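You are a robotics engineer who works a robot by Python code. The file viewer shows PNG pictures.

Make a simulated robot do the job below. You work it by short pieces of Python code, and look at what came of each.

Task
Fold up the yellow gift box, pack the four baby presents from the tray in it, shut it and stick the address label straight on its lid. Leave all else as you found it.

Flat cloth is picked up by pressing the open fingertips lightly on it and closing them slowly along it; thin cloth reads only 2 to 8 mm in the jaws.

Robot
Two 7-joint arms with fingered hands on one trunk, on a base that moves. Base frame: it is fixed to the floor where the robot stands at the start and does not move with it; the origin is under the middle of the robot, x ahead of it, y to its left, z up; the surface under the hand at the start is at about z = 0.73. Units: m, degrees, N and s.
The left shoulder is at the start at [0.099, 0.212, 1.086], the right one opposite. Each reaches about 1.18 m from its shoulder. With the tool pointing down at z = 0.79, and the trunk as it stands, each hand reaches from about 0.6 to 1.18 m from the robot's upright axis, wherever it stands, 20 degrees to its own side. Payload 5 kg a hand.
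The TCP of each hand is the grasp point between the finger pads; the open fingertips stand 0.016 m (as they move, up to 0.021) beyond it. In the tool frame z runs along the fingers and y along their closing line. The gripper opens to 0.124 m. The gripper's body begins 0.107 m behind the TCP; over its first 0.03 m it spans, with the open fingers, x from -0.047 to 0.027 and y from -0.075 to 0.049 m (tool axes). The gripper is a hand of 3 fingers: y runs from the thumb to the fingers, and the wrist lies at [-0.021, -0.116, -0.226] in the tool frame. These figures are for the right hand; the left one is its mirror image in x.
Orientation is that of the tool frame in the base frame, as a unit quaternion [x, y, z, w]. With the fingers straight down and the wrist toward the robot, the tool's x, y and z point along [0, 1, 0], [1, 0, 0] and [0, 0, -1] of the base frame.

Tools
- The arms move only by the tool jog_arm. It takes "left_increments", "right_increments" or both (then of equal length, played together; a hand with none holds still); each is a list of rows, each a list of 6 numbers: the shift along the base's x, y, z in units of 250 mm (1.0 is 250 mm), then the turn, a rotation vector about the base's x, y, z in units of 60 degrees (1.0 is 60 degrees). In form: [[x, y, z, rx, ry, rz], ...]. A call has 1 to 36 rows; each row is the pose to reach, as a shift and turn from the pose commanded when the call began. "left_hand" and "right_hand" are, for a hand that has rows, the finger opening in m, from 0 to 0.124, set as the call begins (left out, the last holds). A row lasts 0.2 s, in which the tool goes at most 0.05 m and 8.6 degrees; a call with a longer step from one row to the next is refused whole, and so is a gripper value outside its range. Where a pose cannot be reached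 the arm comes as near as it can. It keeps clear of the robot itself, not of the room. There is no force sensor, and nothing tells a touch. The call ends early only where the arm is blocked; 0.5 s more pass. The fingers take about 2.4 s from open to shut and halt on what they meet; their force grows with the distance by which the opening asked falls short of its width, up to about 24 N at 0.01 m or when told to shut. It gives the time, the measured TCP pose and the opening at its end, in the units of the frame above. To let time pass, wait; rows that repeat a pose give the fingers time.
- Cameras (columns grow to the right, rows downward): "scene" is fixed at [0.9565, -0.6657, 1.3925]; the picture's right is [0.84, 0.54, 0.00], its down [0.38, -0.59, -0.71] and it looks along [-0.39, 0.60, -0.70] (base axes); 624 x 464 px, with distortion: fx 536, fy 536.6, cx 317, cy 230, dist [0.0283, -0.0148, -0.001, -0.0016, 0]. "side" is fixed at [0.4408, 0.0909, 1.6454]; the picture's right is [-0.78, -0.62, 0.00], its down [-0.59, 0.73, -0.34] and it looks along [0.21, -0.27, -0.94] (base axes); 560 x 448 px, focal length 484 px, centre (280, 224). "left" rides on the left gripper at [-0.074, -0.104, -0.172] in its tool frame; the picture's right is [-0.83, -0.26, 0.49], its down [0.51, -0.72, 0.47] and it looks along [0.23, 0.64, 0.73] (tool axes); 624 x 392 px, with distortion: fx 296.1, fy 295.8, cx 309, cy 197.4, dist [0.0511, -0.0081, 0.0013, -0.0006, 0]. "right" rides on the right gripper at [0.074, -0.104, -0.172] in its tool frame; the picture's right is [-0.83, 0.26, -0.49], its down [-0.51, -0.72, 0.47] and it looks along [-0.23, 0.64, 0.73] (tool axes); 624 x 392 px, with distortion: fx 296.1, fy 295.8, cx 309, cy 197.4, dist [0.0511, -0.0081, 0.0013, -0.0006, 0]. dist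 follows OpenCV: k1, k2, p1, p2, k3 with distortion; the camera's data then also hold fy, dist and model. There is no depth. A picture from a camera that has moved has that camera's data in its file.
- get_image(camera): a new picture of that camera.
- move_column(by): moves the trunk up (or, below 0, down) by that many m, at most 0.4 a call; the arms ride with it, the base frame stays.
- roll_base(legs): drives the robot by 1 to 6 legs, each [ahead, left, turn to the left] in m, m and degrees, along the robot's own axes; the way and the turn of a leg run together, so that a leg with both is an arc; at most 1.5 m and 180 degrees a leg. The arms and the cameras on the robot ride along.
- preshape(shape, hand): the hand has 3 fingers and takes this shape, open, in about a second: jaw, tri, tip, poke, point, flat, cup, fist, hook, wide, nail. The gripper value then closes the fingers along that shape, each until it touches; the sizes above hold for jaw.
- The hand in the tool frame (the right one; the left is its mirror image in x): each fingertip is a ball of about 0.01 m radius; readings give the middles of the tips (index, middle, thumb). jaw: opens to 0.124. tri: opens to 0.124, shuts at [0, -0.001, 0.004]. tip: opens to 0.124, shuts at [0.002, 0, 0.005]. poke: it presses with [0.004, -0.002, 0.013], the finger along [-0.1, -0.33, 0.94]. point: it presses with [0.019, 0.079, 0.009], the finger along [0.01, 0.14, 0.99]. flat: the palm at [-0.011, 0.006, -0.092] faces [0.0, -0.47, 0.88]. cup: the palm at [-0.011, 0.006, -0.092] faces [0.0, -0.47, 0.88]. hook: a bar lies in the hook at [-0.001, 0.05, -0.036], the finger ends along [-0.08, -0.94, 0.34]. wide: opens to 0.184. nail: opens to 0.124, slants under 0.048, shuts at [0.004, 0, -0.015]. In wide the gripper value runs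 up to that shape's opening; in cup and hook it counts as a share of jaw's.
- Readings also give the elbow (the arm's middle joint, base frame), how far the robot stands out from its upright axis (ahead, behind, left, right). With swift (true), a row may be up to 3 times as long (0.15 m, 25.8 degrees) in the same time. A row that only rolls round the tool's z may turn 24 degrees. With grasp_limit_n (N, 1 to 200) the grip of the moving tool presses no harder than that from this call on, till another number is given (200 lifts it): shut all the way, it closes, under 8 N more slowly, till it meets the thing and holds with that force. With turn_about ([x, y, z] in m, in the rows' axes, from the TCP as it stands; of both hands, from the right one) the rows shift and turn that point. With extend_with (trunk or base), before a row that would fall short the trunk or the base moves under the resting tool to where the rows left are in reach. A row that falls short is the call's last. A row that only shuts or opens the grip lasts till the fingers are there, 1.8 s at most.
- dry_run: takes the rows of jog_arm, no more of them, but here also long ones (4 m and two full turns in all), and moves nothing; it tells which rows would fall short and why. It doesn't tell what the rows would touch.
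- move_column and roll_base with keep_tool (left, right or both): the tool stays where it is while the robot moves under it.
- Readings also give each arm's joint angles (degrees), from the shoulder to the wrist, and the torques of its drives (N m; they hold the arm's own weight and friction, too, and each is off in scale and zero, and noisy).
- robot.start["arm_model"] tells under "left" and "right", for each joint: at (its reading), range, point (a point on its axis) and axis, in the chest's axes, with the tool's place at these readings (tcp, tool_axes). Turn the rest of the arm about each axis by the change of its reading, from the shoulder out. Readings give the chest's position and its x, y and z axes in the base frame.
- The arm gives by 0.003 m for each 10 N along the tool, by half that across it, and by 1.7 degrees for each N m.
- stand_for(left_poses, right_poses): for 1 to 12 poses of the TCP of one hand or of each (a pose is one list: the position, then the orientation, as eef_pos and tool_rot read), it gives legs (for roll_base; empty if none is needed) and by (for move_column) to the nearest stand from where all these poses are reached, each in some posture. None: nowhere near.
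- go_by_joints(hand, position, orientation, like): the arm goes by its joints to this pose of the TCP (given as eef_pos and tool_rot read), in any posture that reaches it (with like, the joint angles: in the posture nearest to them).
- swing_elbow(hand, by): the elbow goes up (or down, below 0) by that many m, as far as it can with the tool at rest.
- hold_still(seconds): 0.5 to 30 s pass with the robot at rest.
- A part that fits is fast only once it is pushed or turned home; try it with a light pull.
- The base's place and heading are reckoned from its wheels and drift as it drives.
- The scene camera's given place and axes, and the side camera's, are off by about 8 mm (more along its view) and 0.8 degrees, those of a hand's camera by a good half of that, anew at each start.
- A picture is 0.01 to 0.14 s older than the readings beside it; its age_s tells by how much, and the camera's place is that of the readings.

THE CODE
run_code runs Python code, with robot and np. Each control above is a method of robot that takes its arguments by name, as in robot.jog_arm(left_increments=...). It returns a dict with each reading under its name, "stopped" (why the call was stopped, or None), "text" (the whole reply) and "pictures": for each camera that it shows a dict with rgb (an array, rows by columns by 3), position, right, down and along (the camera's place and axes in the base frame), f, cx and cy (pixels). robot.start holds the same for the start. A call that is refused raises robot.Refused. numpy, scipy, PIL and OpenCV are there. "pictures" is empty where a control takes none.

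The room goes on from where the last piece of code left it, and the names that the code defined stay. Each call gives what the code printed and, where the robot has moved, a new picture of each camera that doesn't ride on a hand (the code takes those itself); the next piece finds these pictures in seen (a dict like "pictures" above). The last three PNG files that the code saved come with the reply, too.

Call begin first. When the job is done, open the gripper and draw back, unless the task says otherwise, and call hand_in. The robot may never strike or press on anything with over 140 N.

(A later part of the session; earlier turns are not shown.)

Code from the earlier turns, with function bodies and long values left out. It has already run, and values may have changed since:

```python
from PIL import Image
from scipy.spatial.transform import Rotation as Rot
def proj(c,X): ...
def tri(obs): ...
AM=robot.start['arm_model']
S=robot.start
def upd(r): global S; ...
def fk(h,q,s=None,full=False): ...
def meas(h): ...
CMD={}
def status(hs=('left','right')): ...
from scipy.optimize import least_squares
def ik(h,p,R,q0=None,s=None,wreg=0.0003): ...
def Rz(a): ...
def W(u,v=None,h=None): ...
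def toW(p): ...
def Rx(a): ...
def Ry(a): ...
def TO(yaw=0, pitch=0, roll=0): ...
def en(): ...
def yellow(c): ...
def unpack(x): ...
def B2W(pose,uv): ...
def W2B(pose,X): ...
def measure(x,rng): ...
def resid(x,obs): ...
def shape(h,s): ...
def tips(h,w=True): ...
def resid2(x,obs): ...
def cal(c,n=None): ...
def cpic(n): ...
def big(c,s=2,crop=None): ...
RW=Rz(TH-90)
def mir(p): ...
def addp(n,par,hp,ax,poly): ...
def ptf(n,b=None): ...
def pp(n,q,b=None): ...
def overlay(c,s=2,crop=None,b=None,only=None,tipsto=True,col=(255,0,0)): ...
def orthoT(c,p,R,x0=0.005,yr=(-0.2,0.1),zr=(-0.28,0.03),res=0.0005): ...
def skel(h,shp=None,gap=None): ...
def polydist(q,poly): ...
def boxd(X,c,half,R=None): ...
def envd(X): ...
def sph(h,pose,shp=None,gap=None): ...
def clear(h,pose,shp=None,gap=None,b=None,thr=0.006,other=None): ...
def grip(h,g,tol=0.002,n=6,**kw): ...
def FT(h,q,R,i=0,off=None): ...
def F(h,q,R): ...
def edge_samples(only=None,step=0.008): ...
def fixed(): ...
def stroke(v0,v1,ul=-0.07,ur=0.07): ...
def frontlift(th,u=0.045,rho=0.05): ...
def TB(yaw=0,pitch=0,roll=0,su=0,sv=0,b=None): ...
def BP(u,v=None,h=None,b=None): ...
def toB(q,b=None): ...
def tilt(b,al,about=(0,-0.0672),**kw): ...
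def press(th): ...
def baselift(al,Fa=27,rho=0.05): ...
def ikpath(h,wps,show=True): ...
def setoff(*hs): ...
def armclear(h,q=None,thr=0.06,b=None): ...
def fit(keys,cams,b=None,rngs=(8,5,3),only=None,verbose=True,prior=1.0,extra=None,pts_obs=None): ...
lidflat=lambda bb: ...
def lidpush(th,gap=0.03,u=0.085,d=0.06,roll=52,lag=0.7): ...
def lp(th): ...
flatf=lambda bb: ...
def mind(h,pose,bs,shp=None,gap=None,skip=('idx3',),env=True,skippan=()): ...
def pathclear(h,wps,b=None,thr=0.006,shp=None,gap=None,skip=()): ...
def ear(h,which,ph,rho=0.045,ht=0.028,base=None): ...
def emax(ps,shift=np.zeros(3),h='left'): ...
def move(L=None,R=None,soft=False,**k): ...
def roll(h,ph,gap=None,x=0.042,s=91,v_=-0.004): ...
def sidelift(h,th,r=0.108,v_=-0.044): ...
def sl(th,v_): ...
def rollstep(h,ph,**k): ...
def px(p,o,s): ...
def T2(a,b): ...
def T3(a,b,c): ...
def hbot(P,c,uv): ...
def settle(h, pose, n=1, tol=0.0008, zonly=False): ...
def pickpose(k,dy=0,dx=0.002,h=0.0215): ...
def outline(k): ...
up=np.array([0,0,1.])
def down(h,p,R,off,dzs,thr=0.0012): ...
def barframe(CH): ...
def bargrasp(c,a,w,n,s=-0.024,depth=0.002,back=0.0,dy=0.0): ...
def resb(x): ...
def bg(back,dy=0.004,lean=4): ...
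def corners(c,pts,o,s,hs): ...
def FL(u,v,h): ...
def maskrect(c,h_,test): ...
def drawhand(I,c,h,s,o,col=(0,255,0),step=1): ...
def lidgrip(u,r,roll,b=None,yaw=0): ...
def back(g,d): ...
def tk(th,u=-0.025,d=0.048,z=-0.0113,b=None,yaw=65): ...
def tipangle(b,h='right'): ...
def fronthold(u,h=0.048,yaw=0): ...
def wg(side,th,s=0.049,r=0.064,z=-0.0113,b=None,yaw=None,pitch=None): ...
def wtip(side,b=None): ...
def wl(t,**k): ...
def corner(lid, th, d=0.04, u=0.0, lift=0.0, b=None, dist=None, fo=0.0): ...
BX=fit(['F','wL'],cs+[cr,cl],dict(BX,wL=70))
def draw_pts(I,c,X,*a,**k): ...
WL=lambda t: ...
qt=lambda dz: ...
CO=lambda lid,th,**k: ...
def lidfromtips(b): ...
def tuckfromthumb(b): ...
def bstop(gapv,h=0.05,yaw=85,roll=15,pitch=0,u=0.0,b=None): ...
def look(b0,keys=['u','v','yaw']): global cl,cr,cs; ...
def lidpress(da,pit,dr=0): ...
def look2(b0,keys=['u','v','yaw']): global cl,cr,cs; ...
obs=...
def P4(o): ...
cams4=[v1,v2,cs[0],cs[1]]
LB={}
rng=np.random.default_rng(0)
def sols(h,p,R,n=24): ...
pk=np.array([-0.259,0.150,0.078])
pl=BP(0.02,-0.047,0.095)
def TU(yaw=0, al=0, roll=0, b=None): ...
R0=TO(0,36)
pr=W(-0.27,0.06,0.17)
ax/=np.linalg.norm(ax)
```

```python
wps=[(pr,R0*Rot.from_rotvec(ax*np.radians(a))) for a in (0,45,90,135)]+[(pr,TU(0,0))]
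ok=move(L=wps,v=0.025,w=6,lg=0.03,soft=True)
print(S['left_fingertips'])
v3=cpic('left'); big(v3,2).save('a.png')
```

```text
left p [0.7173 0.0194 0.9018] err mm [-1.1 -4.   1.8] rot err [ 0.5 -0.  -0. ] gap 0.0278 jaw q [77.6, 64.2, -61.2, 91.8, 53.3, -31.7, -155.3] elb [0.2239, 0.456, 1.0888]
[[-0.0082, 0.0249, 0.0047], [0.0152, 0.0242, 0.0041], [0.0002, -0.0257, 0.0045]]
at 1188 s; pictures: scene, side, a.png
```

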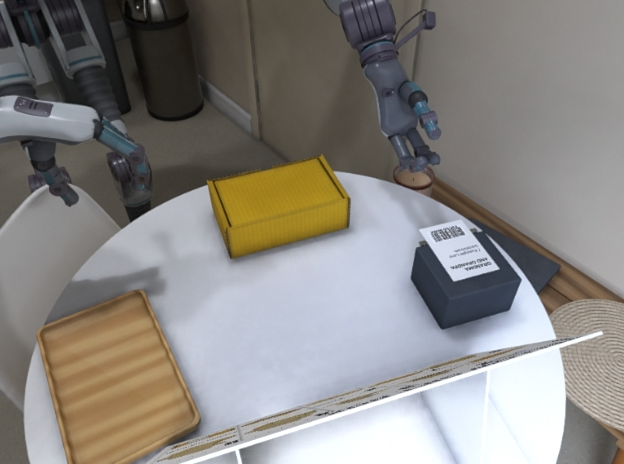

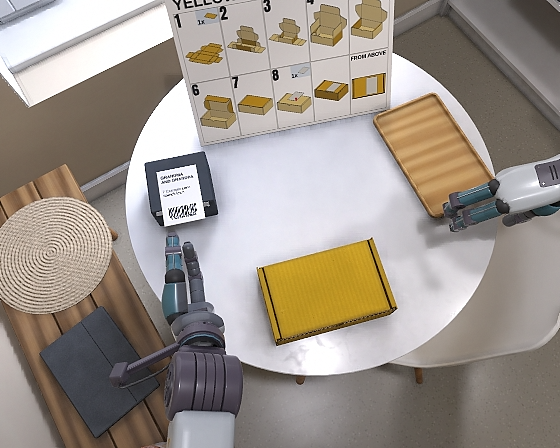

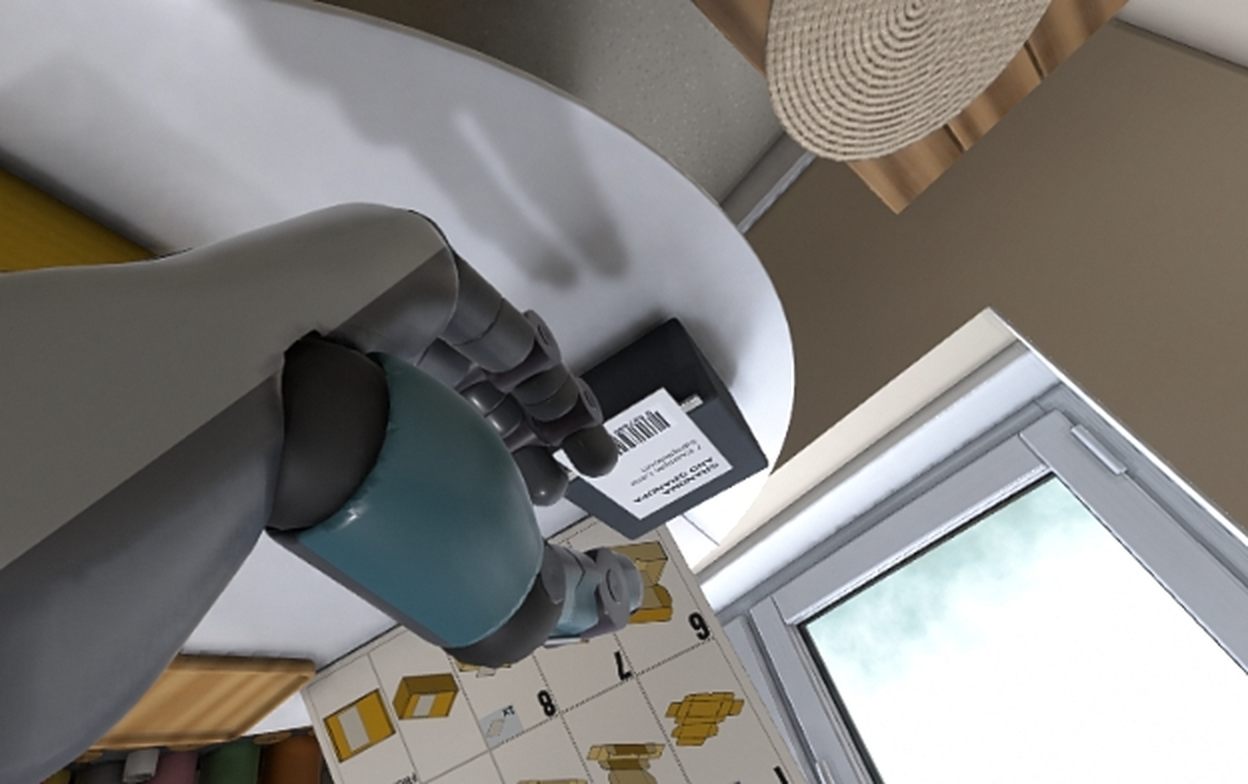

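```python
def LG(dv,dh=0,al=3):
    R=TU(0.3,al); return (W(-0.2595,0.1396+0.009+dv,0.078+dh)-R.apply([0,0,0.005]),R)
for g in (0.02,0.025,0.03): print(g,clear('left',LG(0),gap=g,thr=0.025))
grip('left',0.022)
wps=[LG(-0.05,0.04),LG(-0.035,0.003)]
print(pathclear('left',wps,thr=0.02)); ikpath('left',wps+[LG(0)])
move(L=wps,v=0.015)
settle('left',wps[-1]); offL=CMD['left'][0]-wps[-1][0]
v4=cpic('left'); cs=fixed()
I=big(v4,4,(220,120,440,340)); draw_pts(I,v4,np.array([LB[k] for k in('FL','FR','NR','NL','barL','barR')]),4,np.array((220,120)),col=(255,0,0),rad=0.002); draw_pts(I,v4,tips('left'),4,np.array((220,120)),col=(0,255,0),rad=0.01); I.save('a.png')
print(tips('left').round(4))
```

```text
0.02 {'table': ('mid1', 13.6), 'printer': ('mid3', 12.4)}
0.025 {'table': ('mid1', 11.3), 'printer': ('mid3', 12.5)}
0.03 {'table': ('mid1', 8.9), 'printer': ('mid3', 12.6)}
left gap 0.0232 [[-0.0094, 0.0197, 0.0051], [0.0146, 0.0212, 0.0055], [-0.0001, -0.0218, 0.0033]]
{'table': ('mid1', 15.1, 0.91)}
   [  78.   58.  -63.   84.   54.  -32. -158.] 0.0 0.0 [-0.29 -0.56  0.33] {}
   [  78.   55.  -64.   79.   54.  -29. -160.] 0.0 0.0 [-0.27 -0.54  0.31] {}
   [  80.   51.  -65.   72.   58.  -29. -165.] 0.0 0.0 [-0.26 -0.51  0.31] {}
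left p [ 0.7481 -0.0175  0.8115] err mm [-2.  -2.6  0.2] rot err [ 0.  -0.1  0. ] gap 0.0231 jaw q [77.7, 54.7, -64.0, 79.1, 53.9, -29.2, -159.9] elb [0.2517, 0.3926, 1.0421]
left at [-0.2583  0.1093  0.083 ] target [-0.2595  0.1086  0.0813]
[[-0.2663  0.113   0.0616]
 [-0.2438  0.1138  0.0615]
 [-0.2584  0.1137  0.1046]]
at 1192 s; pictures: scene, side, a.png
```

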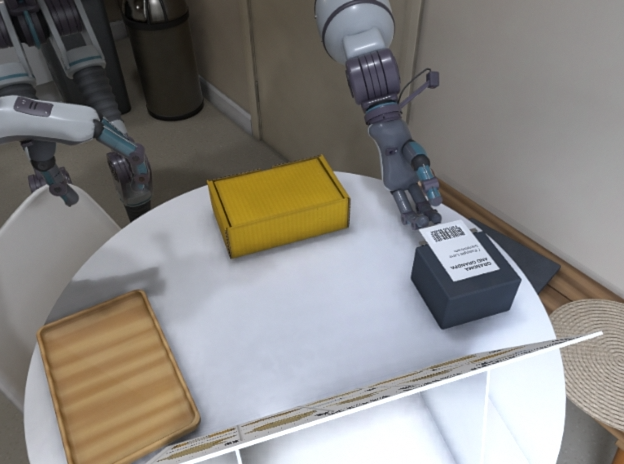

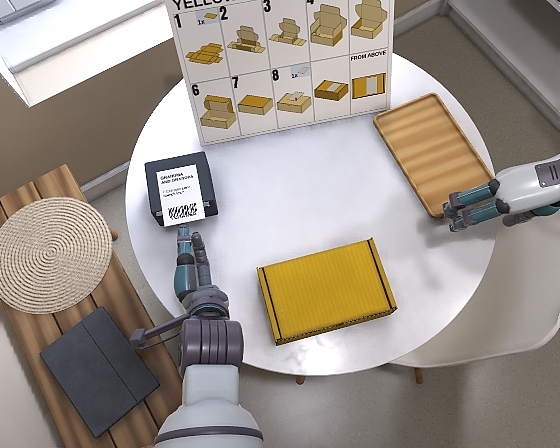

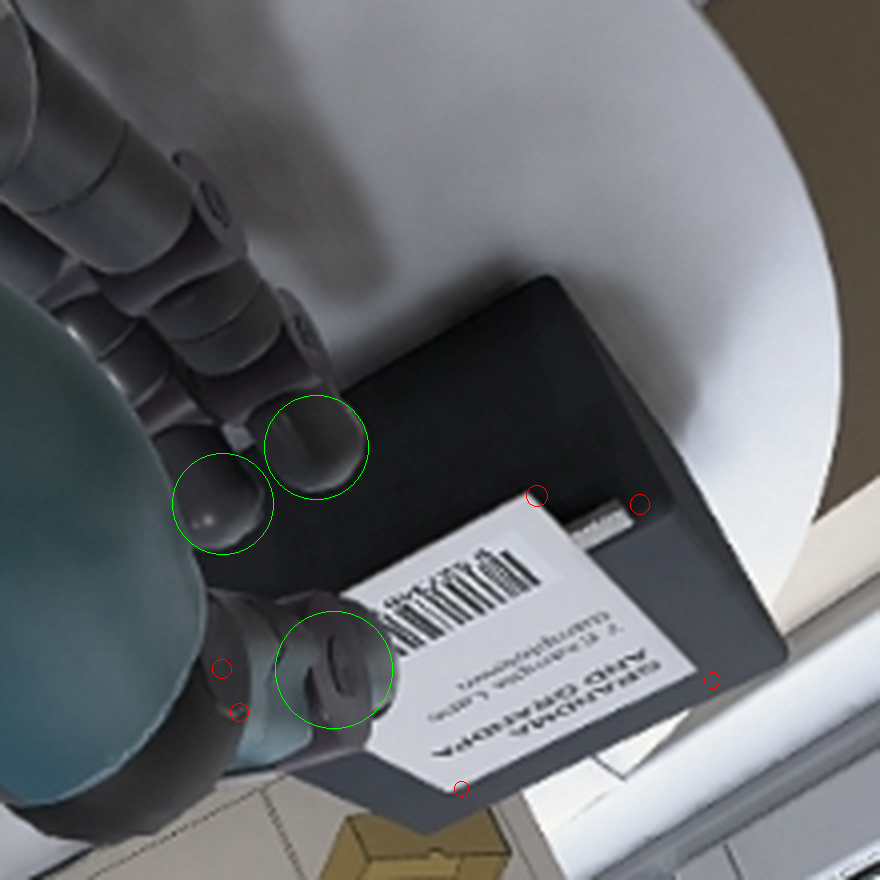

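```python
p=LG(0,-0.0012)
move(L=[(LG(-0.02,-0.0012)[0]+offL,p[1]),(p[0]+offL,p[1])],v=0.006)
settle('left',p)
print(tips('left').round(4))
v5=cpic('left'); cs=fixed()
I=big(v5,4,(220,120,440,340)); draw_pts(I,v5,np.array([LB[k] for k in('FL','FR','NR','NL','barL','barR')]),4,np.array((220,120)),col=(255,0,0),rad=0.002); draw_pts(I,v5,tips('left'),4,np.array((220,120)),col=(0,255,0),rad=0.01); I.save('a.png')
Image.fromarray(np.hstack([np.array(big(cs[0],6,(390,170,530,310))),np.array(big(cs[1],6,(120,140,260,280)))])).save('c.png')
```

```text
left p [ 0.7811 -0.0354  0.8076] err mm [ 1.3 -1.6  0.8] rot err [ 0.  -0.1  0. ] gap 0.0231 jaw q [80.6, 50.5, -65.3, 72.0, 58.4, -28.5, -165.6] elb [0.264, 0.3604, 1.0383]
left at [-0.2593  0.1438  0.0774] target [-0.2595  0.1436  0.0771]
[[-0.2674  0.1475  0.056 ]
 [-0.2448  0.1483  0.0559]
 [-0.2594  0.1483  0.099 ]]
at 1194 s; pictures: scene, side, a.png, c.png
```

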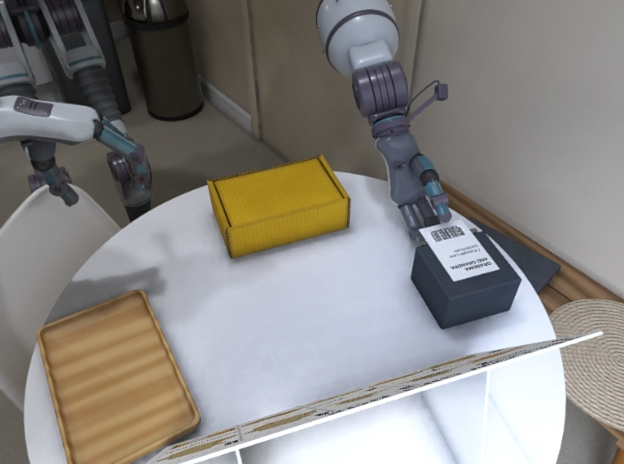

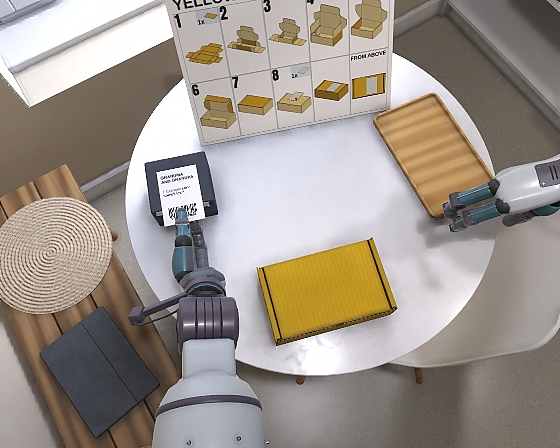

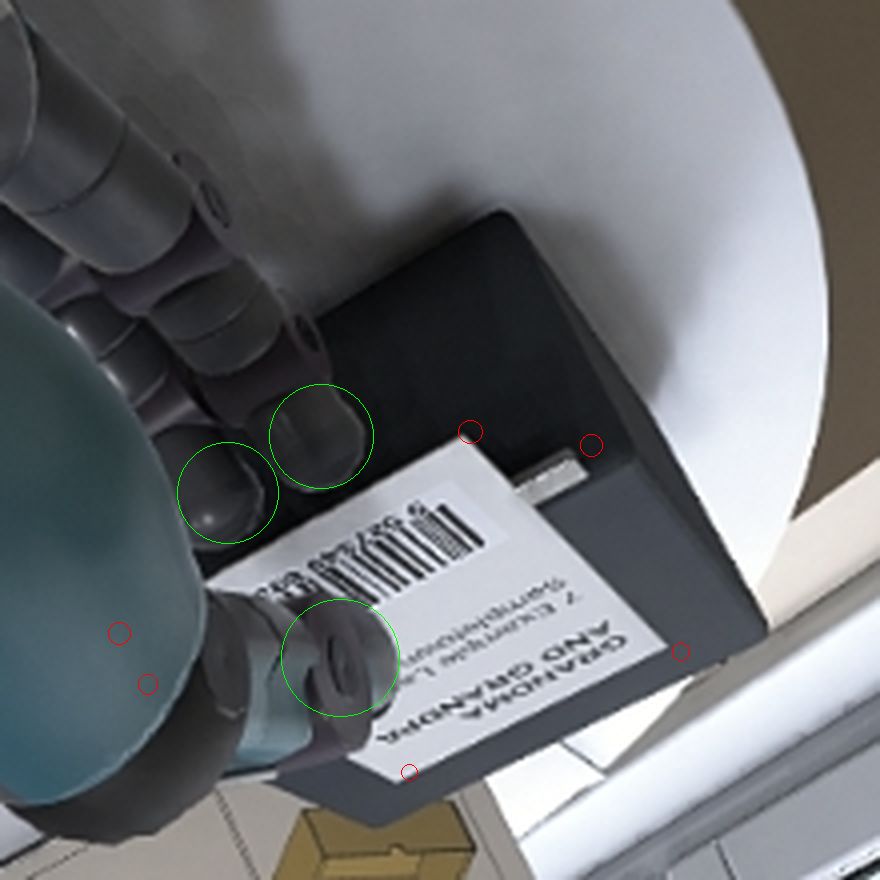

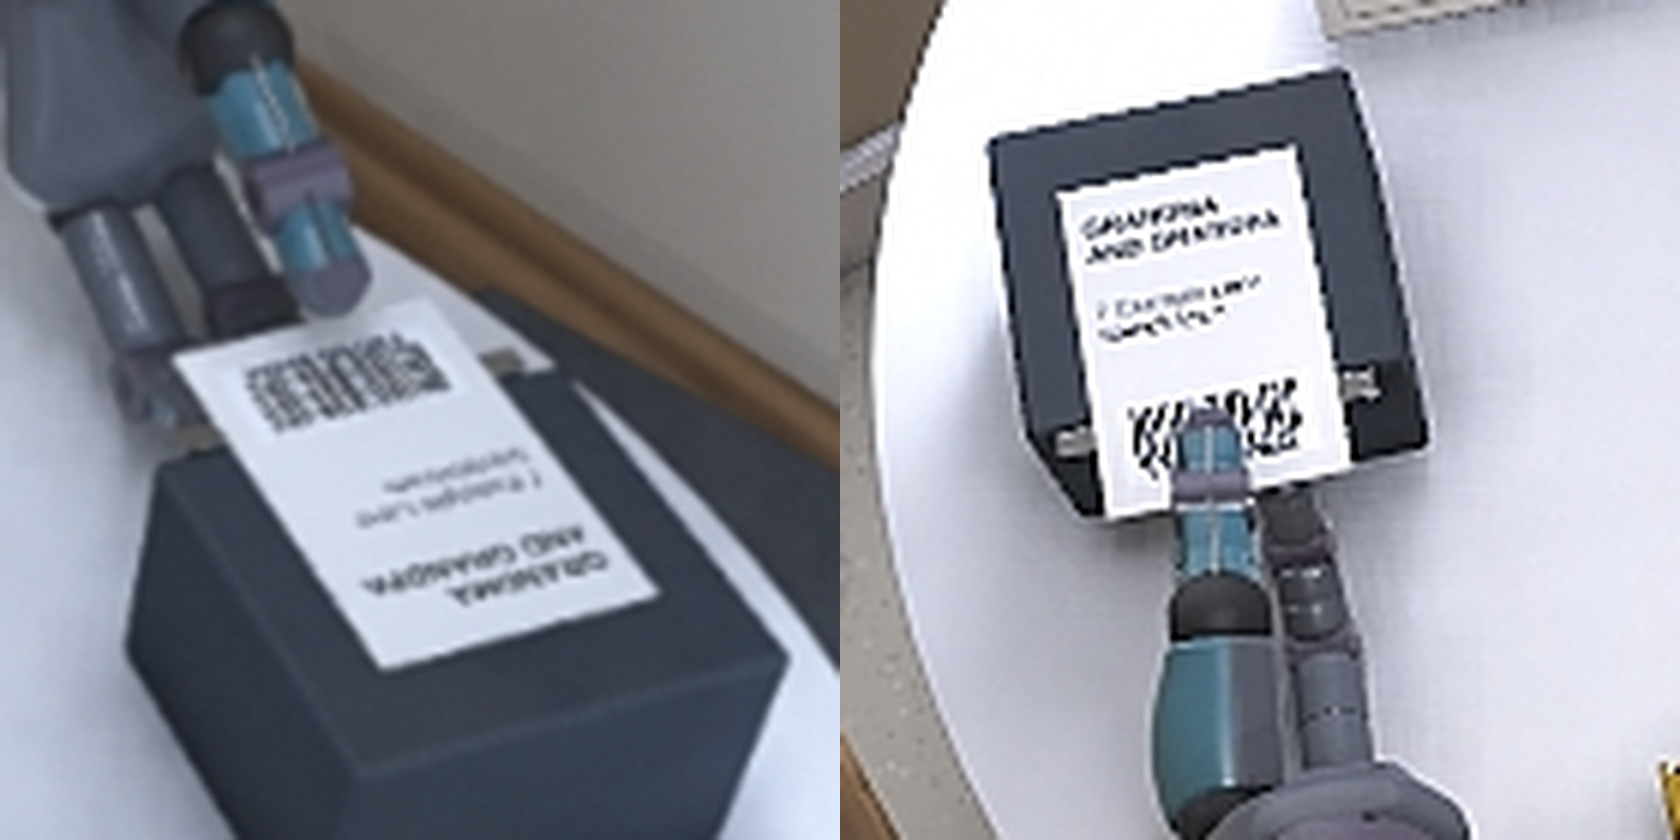

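```python
move(L=[(CMD['left'][0]+RW.apply([0,0.0015,0]),CMD['left'][1])],v=0.003,hold=1)
grip('left',0.008)
v6=cpic('left')
grip('left',0.0)
upd(robot.hold_still(seconds=0.5))
print(tips('left').round(4), S['left_fingertips']); status(['left'])
v7=cpic('left'); cs=fixed()
Image.fromarray(np.hstack([np.array(big(v6,4,(220,120,440,340))),np.array(big(v7,4,(220,120,440,340)))])).save('a.png')
Image.fromarray(np.hstack([np.array(big(cs[0],6,(390,170,530,310))),np.array(big(cs[1],6,(120,140,260,280)))])).save('c.png')
```

```text
left p [ 0.7788 -0.0381  0.8078] err mm [ 1.3 -2.4  1.5] rot err [ 0.  -0.1 -0.1] gap 0.0231 jaw q [80.5, 50.4, -65.2, 72.2, 57.7, -28.6, -165.0] elb [0.2671, 0.3592, 1.0387]
left gap 0.0082 [[-0.008, 0.0123, 0.0048], [0.0159, 0.0141, 0.0053], [0.0, -0.0147, 0.0036]]
left gap 0.0 [[-0.0078, 0.0069, 0.004], [0.0146, 0.0068, 0.0039], [-0.0001, -0.0088, 0.0035]]
[[-0.2676  0.1493  0.0716]
 [-0.2431  0.1505  0.0715]
 [-0.2586  0.1483  0.0863]] [[-0.0086, 0.006, 0.0041], [0.0159, 0.006, 0.0052], [0.0004, -0.0086, 0.0024]]
left p [ 0.7789 -0.038   0.8078] err mm [ 1.4 -2.3  1.5] rot err [-0.  -0.1  0. ] gap 0.0 jaw q [80.5, 50.4, -65.2, 72.2, 57.7, -28.6, -165.0] elb [0.2642, 0.3575, 1.0382]
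at 1197 s; pictures: scene, side, a.png, c.png
```

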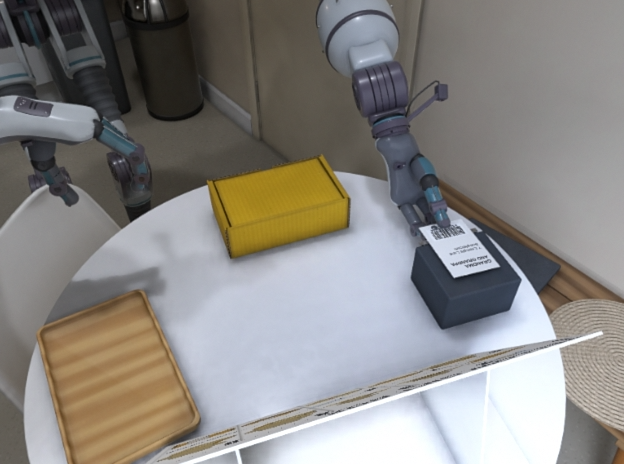

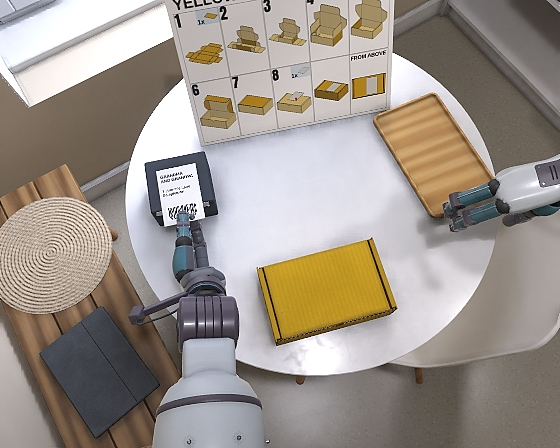

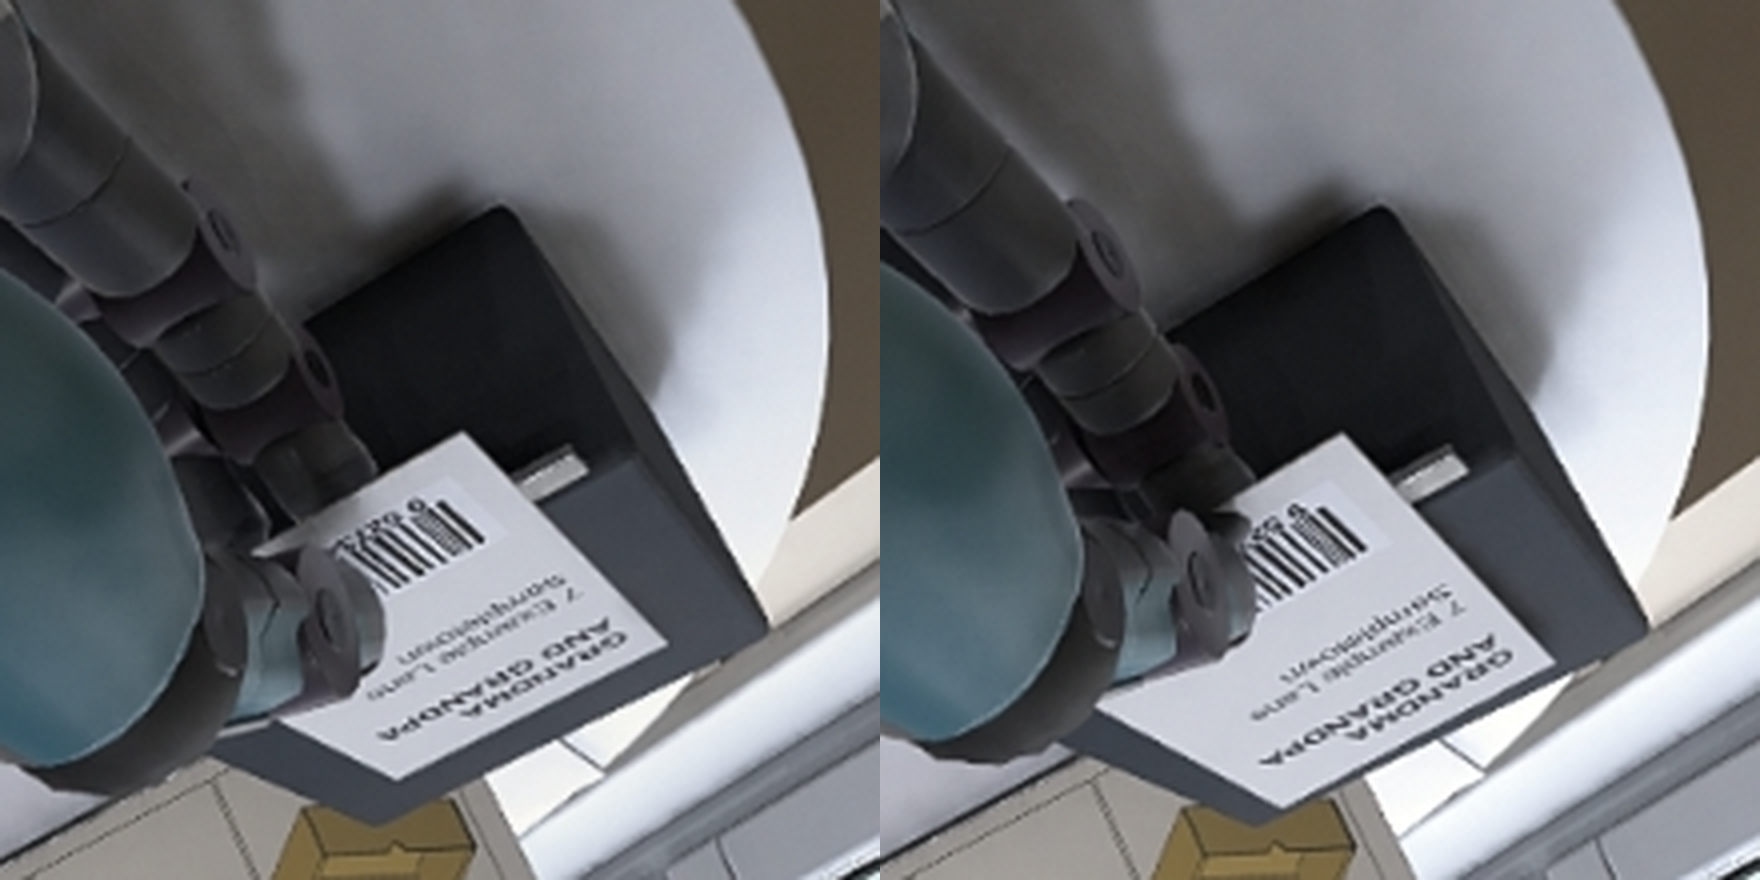

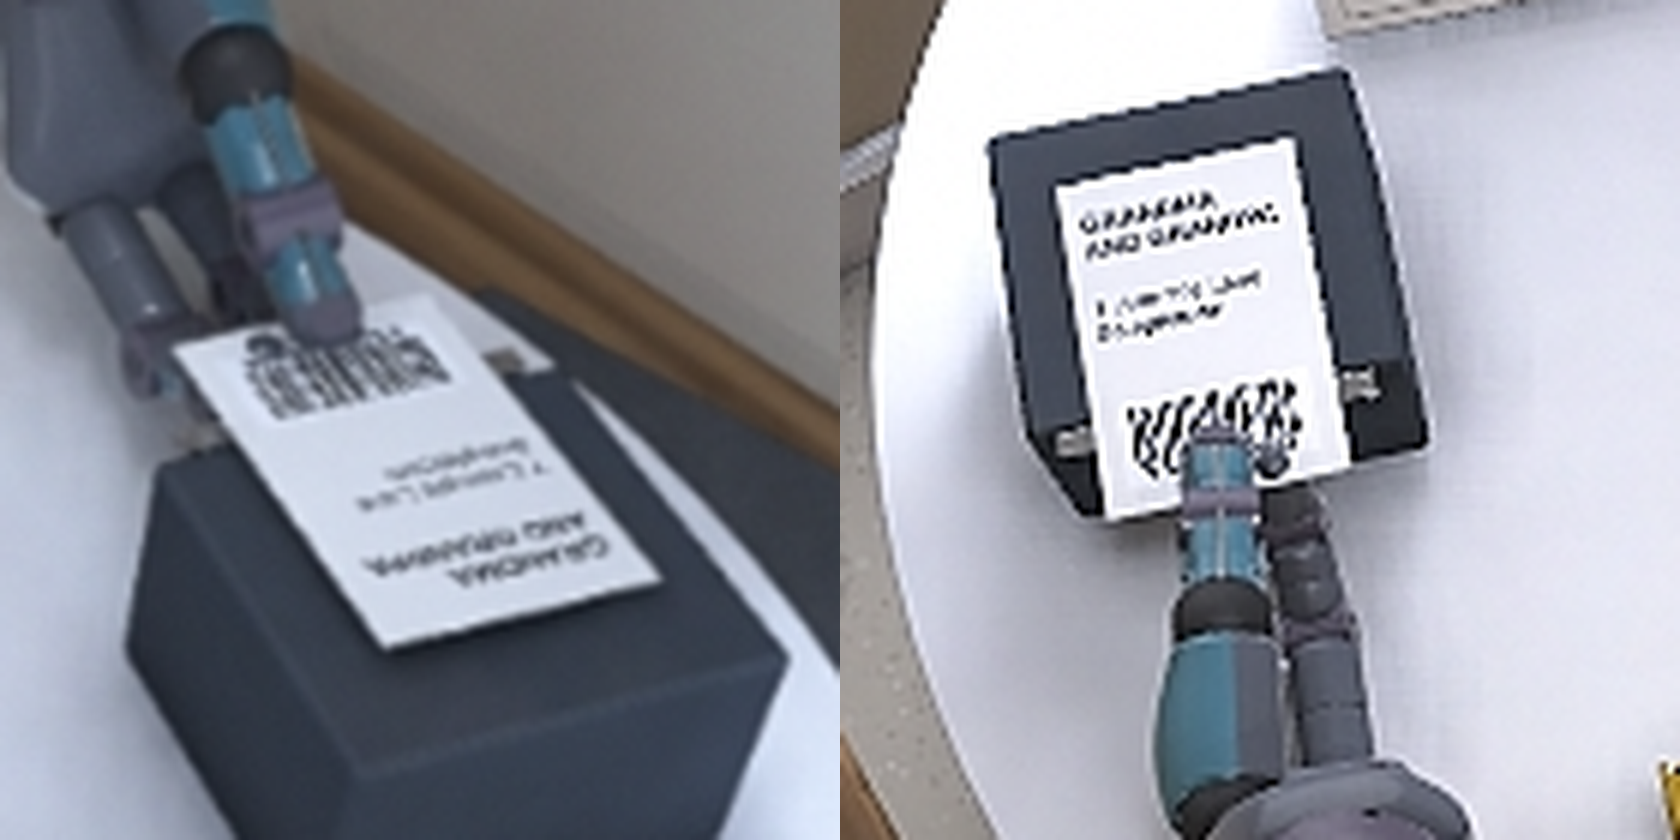

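```python
move(L=[(CMD['left'][0]+up*0.002,CMD['left'][1])],v=0.002,hold=5,grasp_limit_n=4)
print(S['left_fingertips'])
v6=cpic('left')
move(L=[(CMD['left'][0]+up*0.01,CMD['left'][1])],v=0.003,hold=5)
print(S['left_fingertips'])
v7=cpic('left'); cs=fixed()
Image.fromarray(np.hstack([np.array(big(v6,4,(220,120,440,340))),np.array(big(v7,4,(220,120,440,340)))])).save('a.png')
Image.fromarray(np.hstack([np.array(big(cs[0],6,(390,170,530,310))),np.array(big(cs[1],6,(120,140,260,280)))])).save('c.png')
```

```text
left p [ 0.7784 -0.0385  0.808 ] err mm [ 0.9 -2.8 -0.3] rot err [-0.  -0.1  0. ] gap 0.0 jaw q [80.5, 50.5, -65.2, 72.4, 57.7, -28.8, -164.9] elb [0.2642, 0.3575, 1.0382]
[[-0.0093, 0.0079, 0.0045], [0.0146, 0.0075, 0.0043], [0.0009, -0.0102, 0.0028]]
left p [ 0.7782 -0.0369  0.8209] err mm [ 0.7 -1.2  2.6] rot err [-0.  -0.1  0. ] gap 0.0 jaw q [80.9, 51.1, -64.9, 73.5, 57.5, -29.6, -164.4] elb [0.2661, 0.3639, 1.0439]
[[-0.0093, 0.0079, 0.0045], [0.0146, 0.0075, 0.0043], [0.0009, -0.0102, 0.0028]]
at 1201 s; pictures: scene, side, a.png, c.png
```

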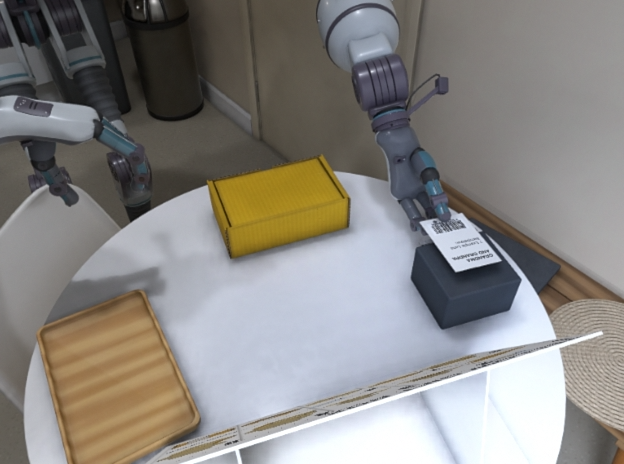

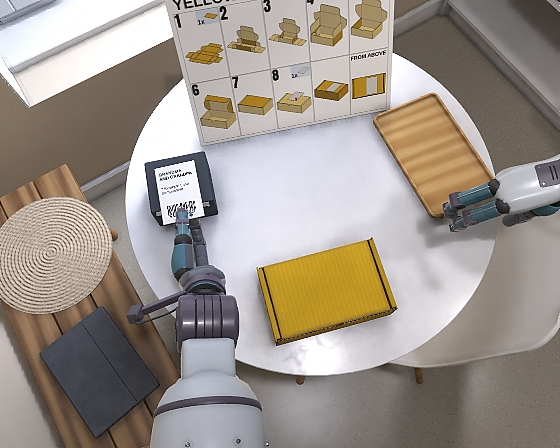

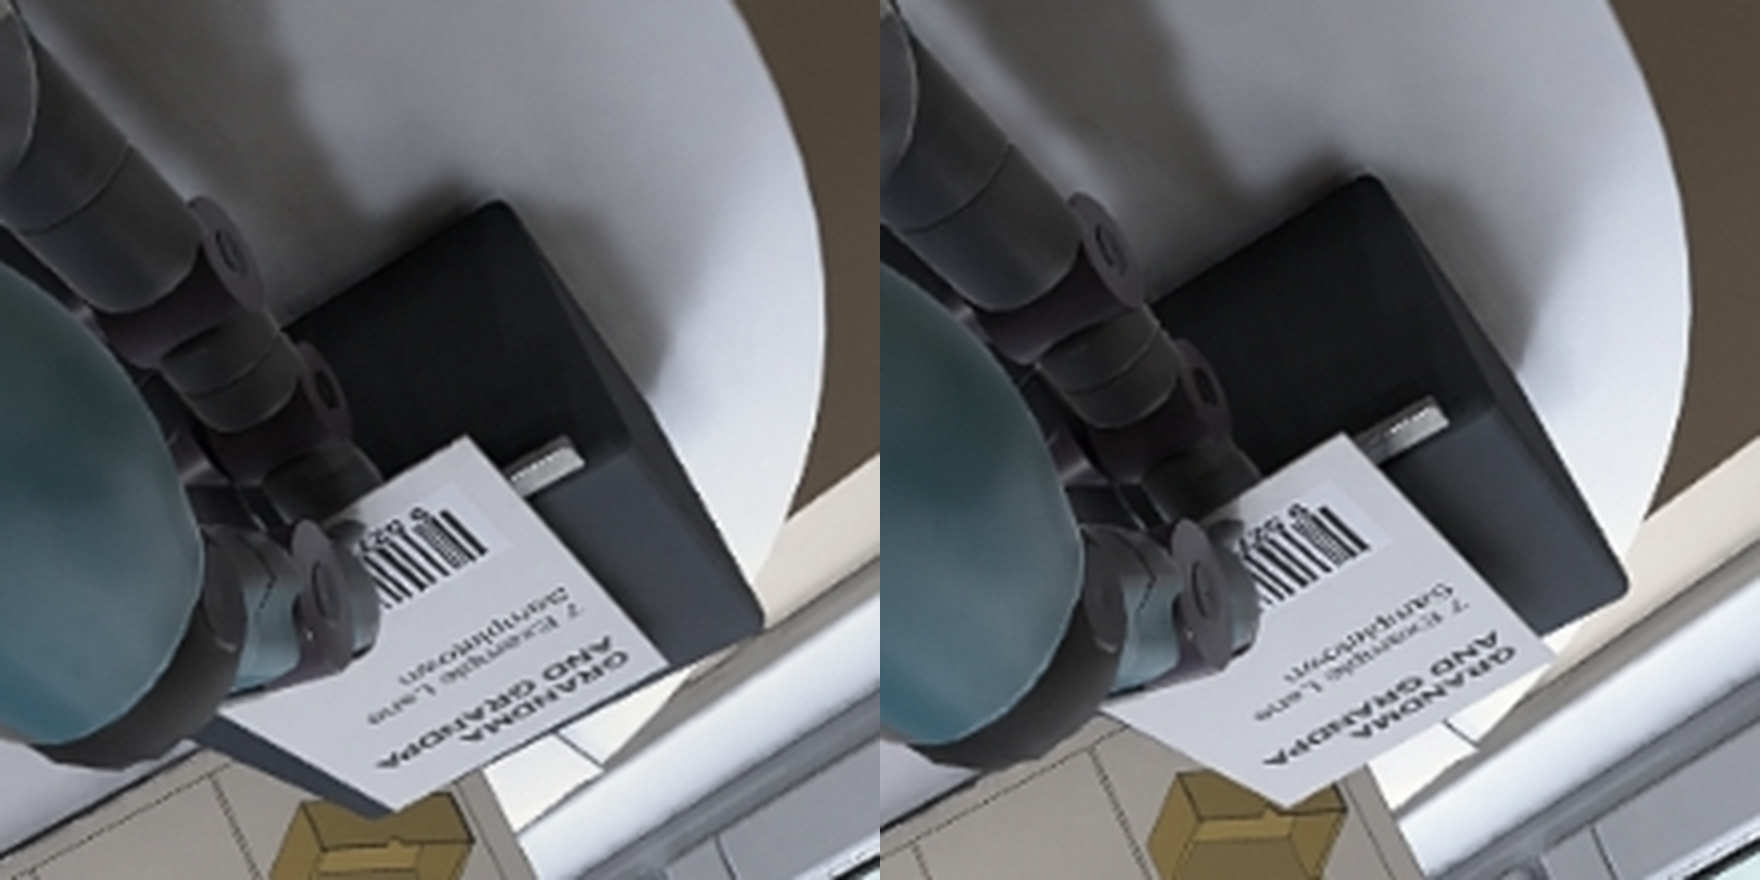

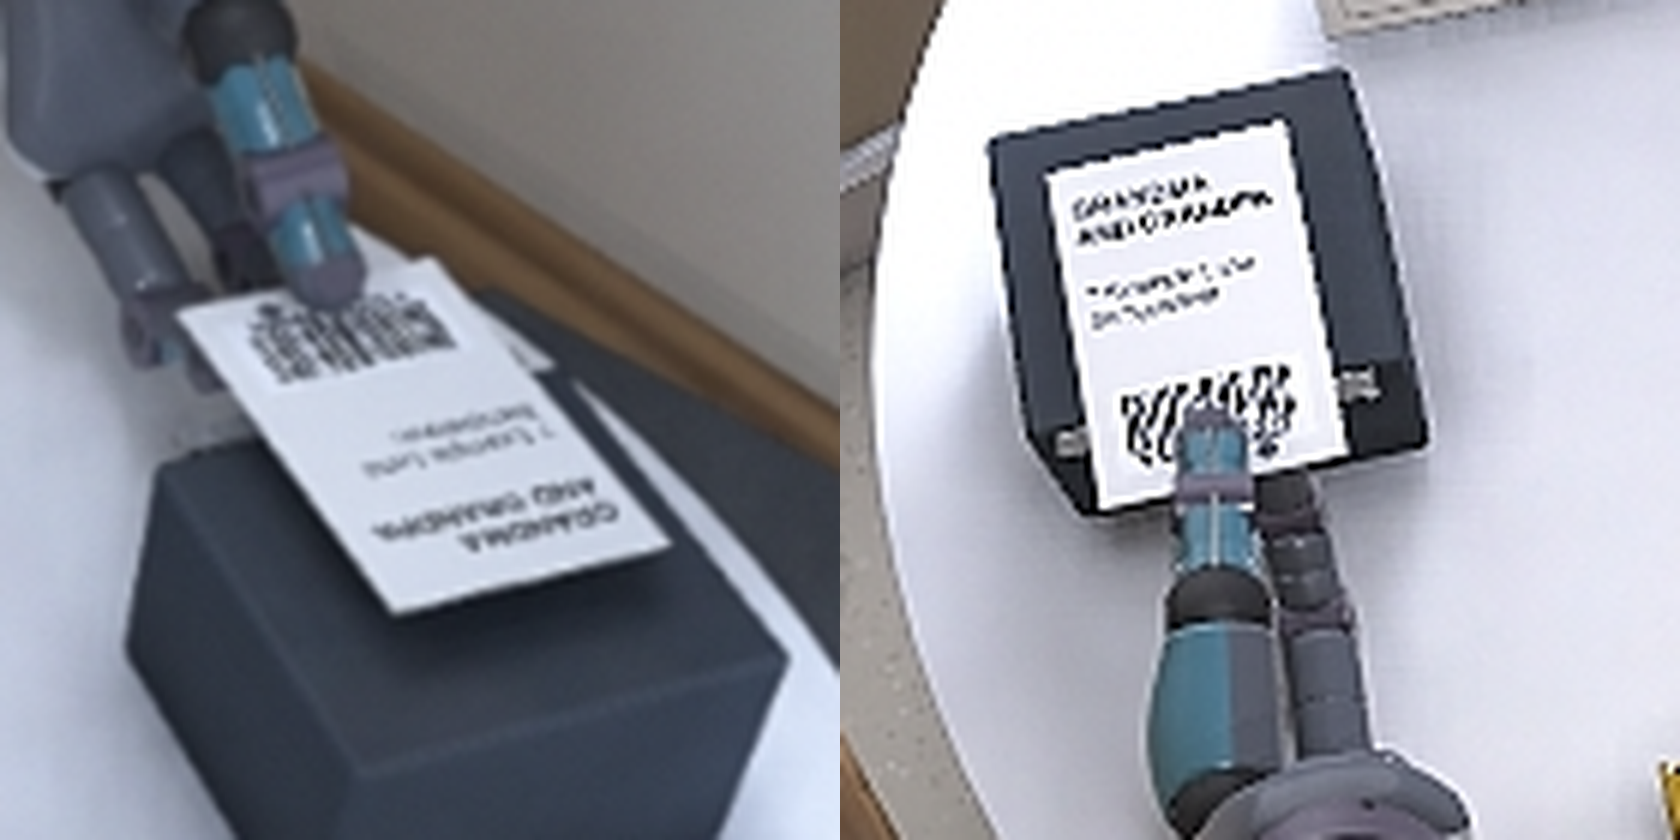

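```python
LW,LL=0.0755,0.114
LC={'FL':(-1,1),'FR':(1,1),'NR':(1,-1),'NL':(-1,-1)}
def labpts(x): # x: centre (W) + rotation vector (W)
    Rr=Rot.from_rotvec(x[3:6]); return {k:x[:3]+Rr.apply([a*LW/2,c*LL/2,0]) for k,(a,c) in LC.items()}
def labfit(ob,x0):
    def res(x):
        P=labpts(x); return np.concatenate([proj(c,W(P[k]))[0]-np.array(uv) for c,k,uv in ob])
    o=least_squares(res,x0); print('res',o.fun.round(1)); return o.x
ob=[(v7,'NL',px((1343-880,432),(220,120),4)),(v7,'FL',px((1553-880,660),(220,120),4)),(v7,'FR',px((1287-880,810),(220,120),4)),
    (cs[0],'NR',px((177,311),(390,170),6)),(cs[0],'NL',px((432,255),(390,170),6)),(cs[0],'FL',px((671,544),(390,170),6)),(cs[0],'FR',px((393,615),(390,170),6)),
    (cs[1],'FL',px((1045-840,172),(120,140),6)),(cs[1],'FR',px((1286-840,121),(120,140),6)),(cs[1],'NR',px((1347-840,452),(120,140),6)),(cs[1],'NL',px((1101-840,509),(120,140),6))]
xl=labfit(ob,np.array([-0.26,0.196,0.095,0,0,0])); print(xl[:3].round(4),np.degrees(xl[3:]).round(1))
pm,Rm=meas('left')
LT=(Rm.inv().apply(W(xl[:3])-pm),Rm.inv()*RW*Rot.from_rotvec(xl[3:])); print(LT[0].round(4),LT[1].as_matrix().round(3))
big(cs[1],12,(305,65,400,115)).save('a.png')
big(v3,8,(140,320,280,392)).transpose(Image.ROTATE_180).save('b.png')
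```

```text
res [ 1.3 -0.3  2.7 -0.6  1.4 -0.9 -1.  -0.4 -1.1  0.6 -2.1  0.2 -1.6 -1.3  2.2 -0.4  1.1 -0.4  0.8 -0.4  1.3 -1. ]
[-0.2588  0.1943  0.0937] [ 1.9 -2.8 -0.1]
[ 0.0009 -0.0053  0.0498] [[ 0.999  0.007 -0.049]
 [-0.048 -0.083 -0.995]
 [-0.011  0.997 -0.082]]
at 1201 s; pictures: a.png, b.png
```

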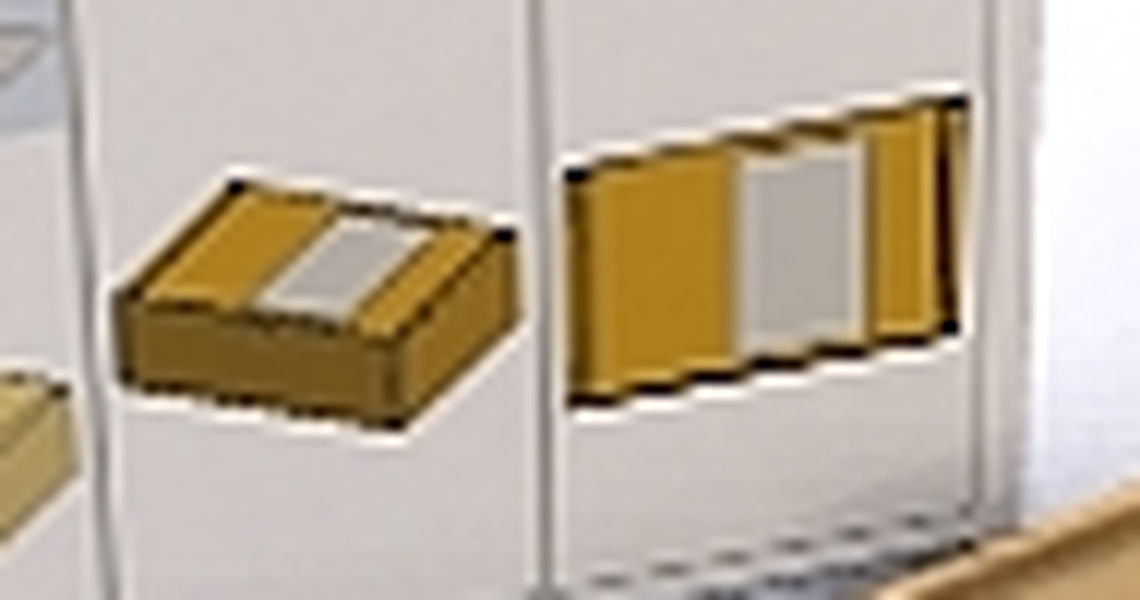

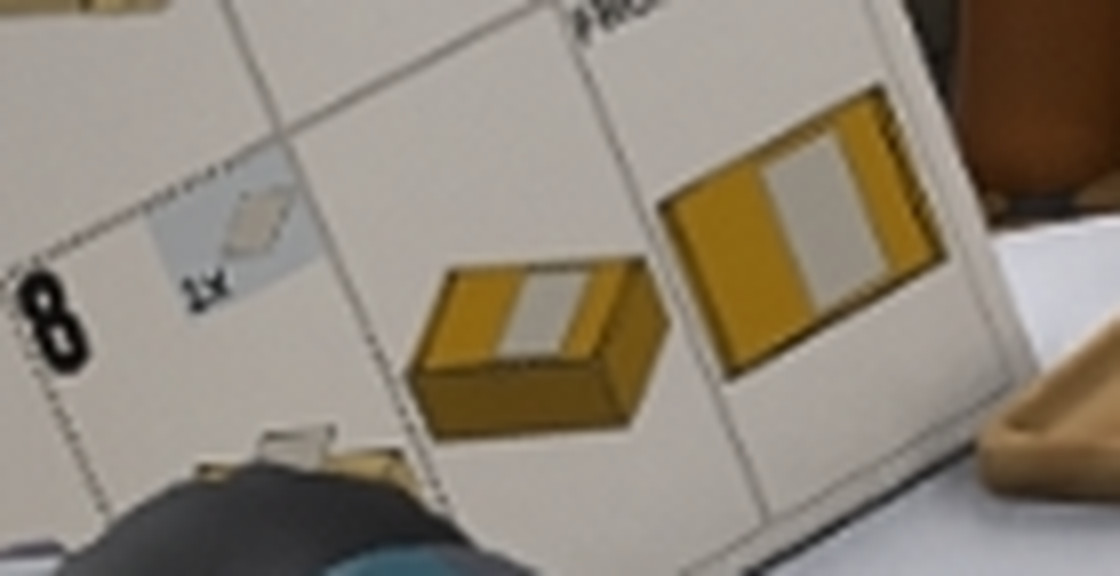

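```python
BX['lid']=90.3
def LP(th,dh=0.0,du=0.0,dv=0.0,dyaw=0.0,roll=0.0,b=None):
    b=b or BX
    Rl_=RW*Rz(b['yaw']+dyaw)*Rx(-th)*Ry(roll)
    far=W(BP(0.02+du,0.059+dv,0.0722+dh,b)); cen=far-Rl_.apply([0,LL/2,0])
    Rt=Rl_*LT[1].inv(); return (cen-Rt.apply(LT[0]),Rt)
for th in (10,12,14,16,18,20,22):
    p=LP(th); print(th,toB(toW(p[0])).round(4),{g:clear('left',p,gap=g,thr=0.01) for g in (0.0,0.008)},emax(p)[0])
wps=[(CMD['left'][0]+up*0.04+RW.apply([0,-0.01,0]),CMD['left'][1]),(W(-0.2,0.0,0.15),TU(0,10)),LP(18,0.04),LP(18)]
ikpath('left',wps); print(pathclear('left',wps[:3],gap=0.0,thr=0.015))
```

```text
10 [ 0.0194 -0.0467  0.0897] {0.0: {'F': ('mid2', -11.6), 'lid': ('mid2', -9.7), 'tuck': ('mid2', -9.7)}, 0.008: {'F': ('mid2', -10.7), 'lid': ('mid3', -11.2), 'tuck': ('mid2', -8.5)}} 0.483
12 [ 0.0194 -0.046   0.0933] {0.0: {'F': ('mid2', -7.6), 'lid': ('mid2', -6.9), 'tuck': ('mid2', -6.9)}, 0.008: {'F': ('mid2', -10.4), 'lid': ('mid2', -8.4), 'tuck': ('mid2', -8.4)}} 0.482
14 [ 0.0194 -0.0452  0.097 ] {0.0: {'F': ('mid2', -3.3), 'lid': ('mid2', -2.8), 'tuck': ('mid2', -2.8)}, 0.008: {'F': ('mid2', -7.4), 'lid': ('mid2', -6.2), 'tuck': ('mid2', -6.2)}} 0.48
16 [ 0.0194 -0.0443  0.1006] {0.0: {'F': ('mid2', 0.7), 'lid': ('mid2', 1.4), 'tuck': ('mid2', 1.4)}, 0.008: {'F': ('mid2', -3.1), 'lid': ('mid2', -2.3), 'tuck': ('mid2', -2.3)}} 0.478
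18 [ 0.0194 -0.0432  0.1042] {0.0: {'F': ('mid2', 4.5), 'lid': ('mid2', 5.7), 'tuck': ('mid2', 5.7)}, 0.008: {'F': ('mid2', 1.2), 'lid': ('mid2', 1.8), 'tuck': ('mid2', 1.8)}} 0.475
20 [ 0.0194 -0.042   0.1077] {0.0: {'F': ('mid2', 8.5), 'lid': ('mid2', 9.5), 'tuck': ('mid2', 9.5)}, 0.008: {'F': ('mid2', 5.6), 'lid': ('mid2', 6.0), 'tuck': ('mid2', 6.0)}} 0.473
22 [ 0.0194 -0.0407  0.1112] {0.0: {}, 0.008: {'F': ('mid2', 9.6)}} 0.47
   [  82.   54.  -64.   78.   58.  -33. -163.] 0.0 0.0 [-0.27 -0.52  0.33] {}
   [  77.   67.  -63.  104.   51.  -44. -147.] 0.0 0.0 [-0.32 -0.62  0.37] {}
   [  79.   58.  -66.  124.   43.  -75. -127.] 0.0 0.0 [-0.29 -0.56  0.34] {}
   [  77.   58.  -68.  121.   39.  -72. -126.] 0.0 0.0 [-0.28 -0.56  0.32] {}
{'printer': ('mid3', 14.7, 0.0)}
at 1201 s; pictures: none, as the robot has not moved
```

```python
move(L=wps[:2]+[LP(19,0.04),LP(19,0.015)],v=0.015,w=3)
settle('left',LP(19,0.015)); offL=CMD['left'][0]-LP(19,0.015)[0]; print(offL, S['left_fingertips'])
shape('right','point'); upd(robot.hold_still(seconds=1)); setoff('right'); print(S['right_fingertips'])
cs=fixed(); cl=cpic('left')
def labnow():
    pm,Rm=meas('left'); return np.r_[toW(pm+Rm.apply(LT[0])),(RW.inv()*Rm*LT[1]).as_rotvec()]
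def labov(c,s,crop,x,b=None):
    I=overlay(c,s,crop,b=b,only=['lid'],tipsto=False); draw_pts(I,c,np.array(list(labpts(x).values())),s,np.array(crop[:2]),col=(0,0,255),rad=0.0015); return I
x=labnow()
labov(cs[0],6,(195,125,365,270),x).save('a.png'); labov(cs[1],6,(245,220,410,360),x).save('b.png'); labov(cl,4,(200,130,460,392),x).save('c.png')
```

```text
left p [ 0.4518 -0.0938  0.8522] err mm [-0.2 -2.   1.2] rot err [ 0.  -0.5 -0.1] gap 0.0 jaw q [77.7, 57.5, -67.0, 121.9, 41.2, -74.2, -127.2] elb [0.2402, 0.4118, 1.0573]
left at [-0.0151 -0.0781  0.1216] target [-0.0152 -0.0788  0.121 ]
[ 0.0002  0.002  -0.0012] [[-0.0093, 0.0079, 0.0045], [0.0146, 0.0075, 0.0043], [-0.001, -0.0096, 0.0031]]
point 0.0 [[0.0191, 0.0807, -0.002], [-0.0142, -0.0091, -0.067], [0.0287, 0.0478, -0.0279]] None
[[0.019, 0.0771, 0.0], [-0.014, -0.0074, -0.0701], [0.0235, 0.0379, -0.0336]]
at 1211 s; pictures: scene, side, a.png, b.png, c.png
```

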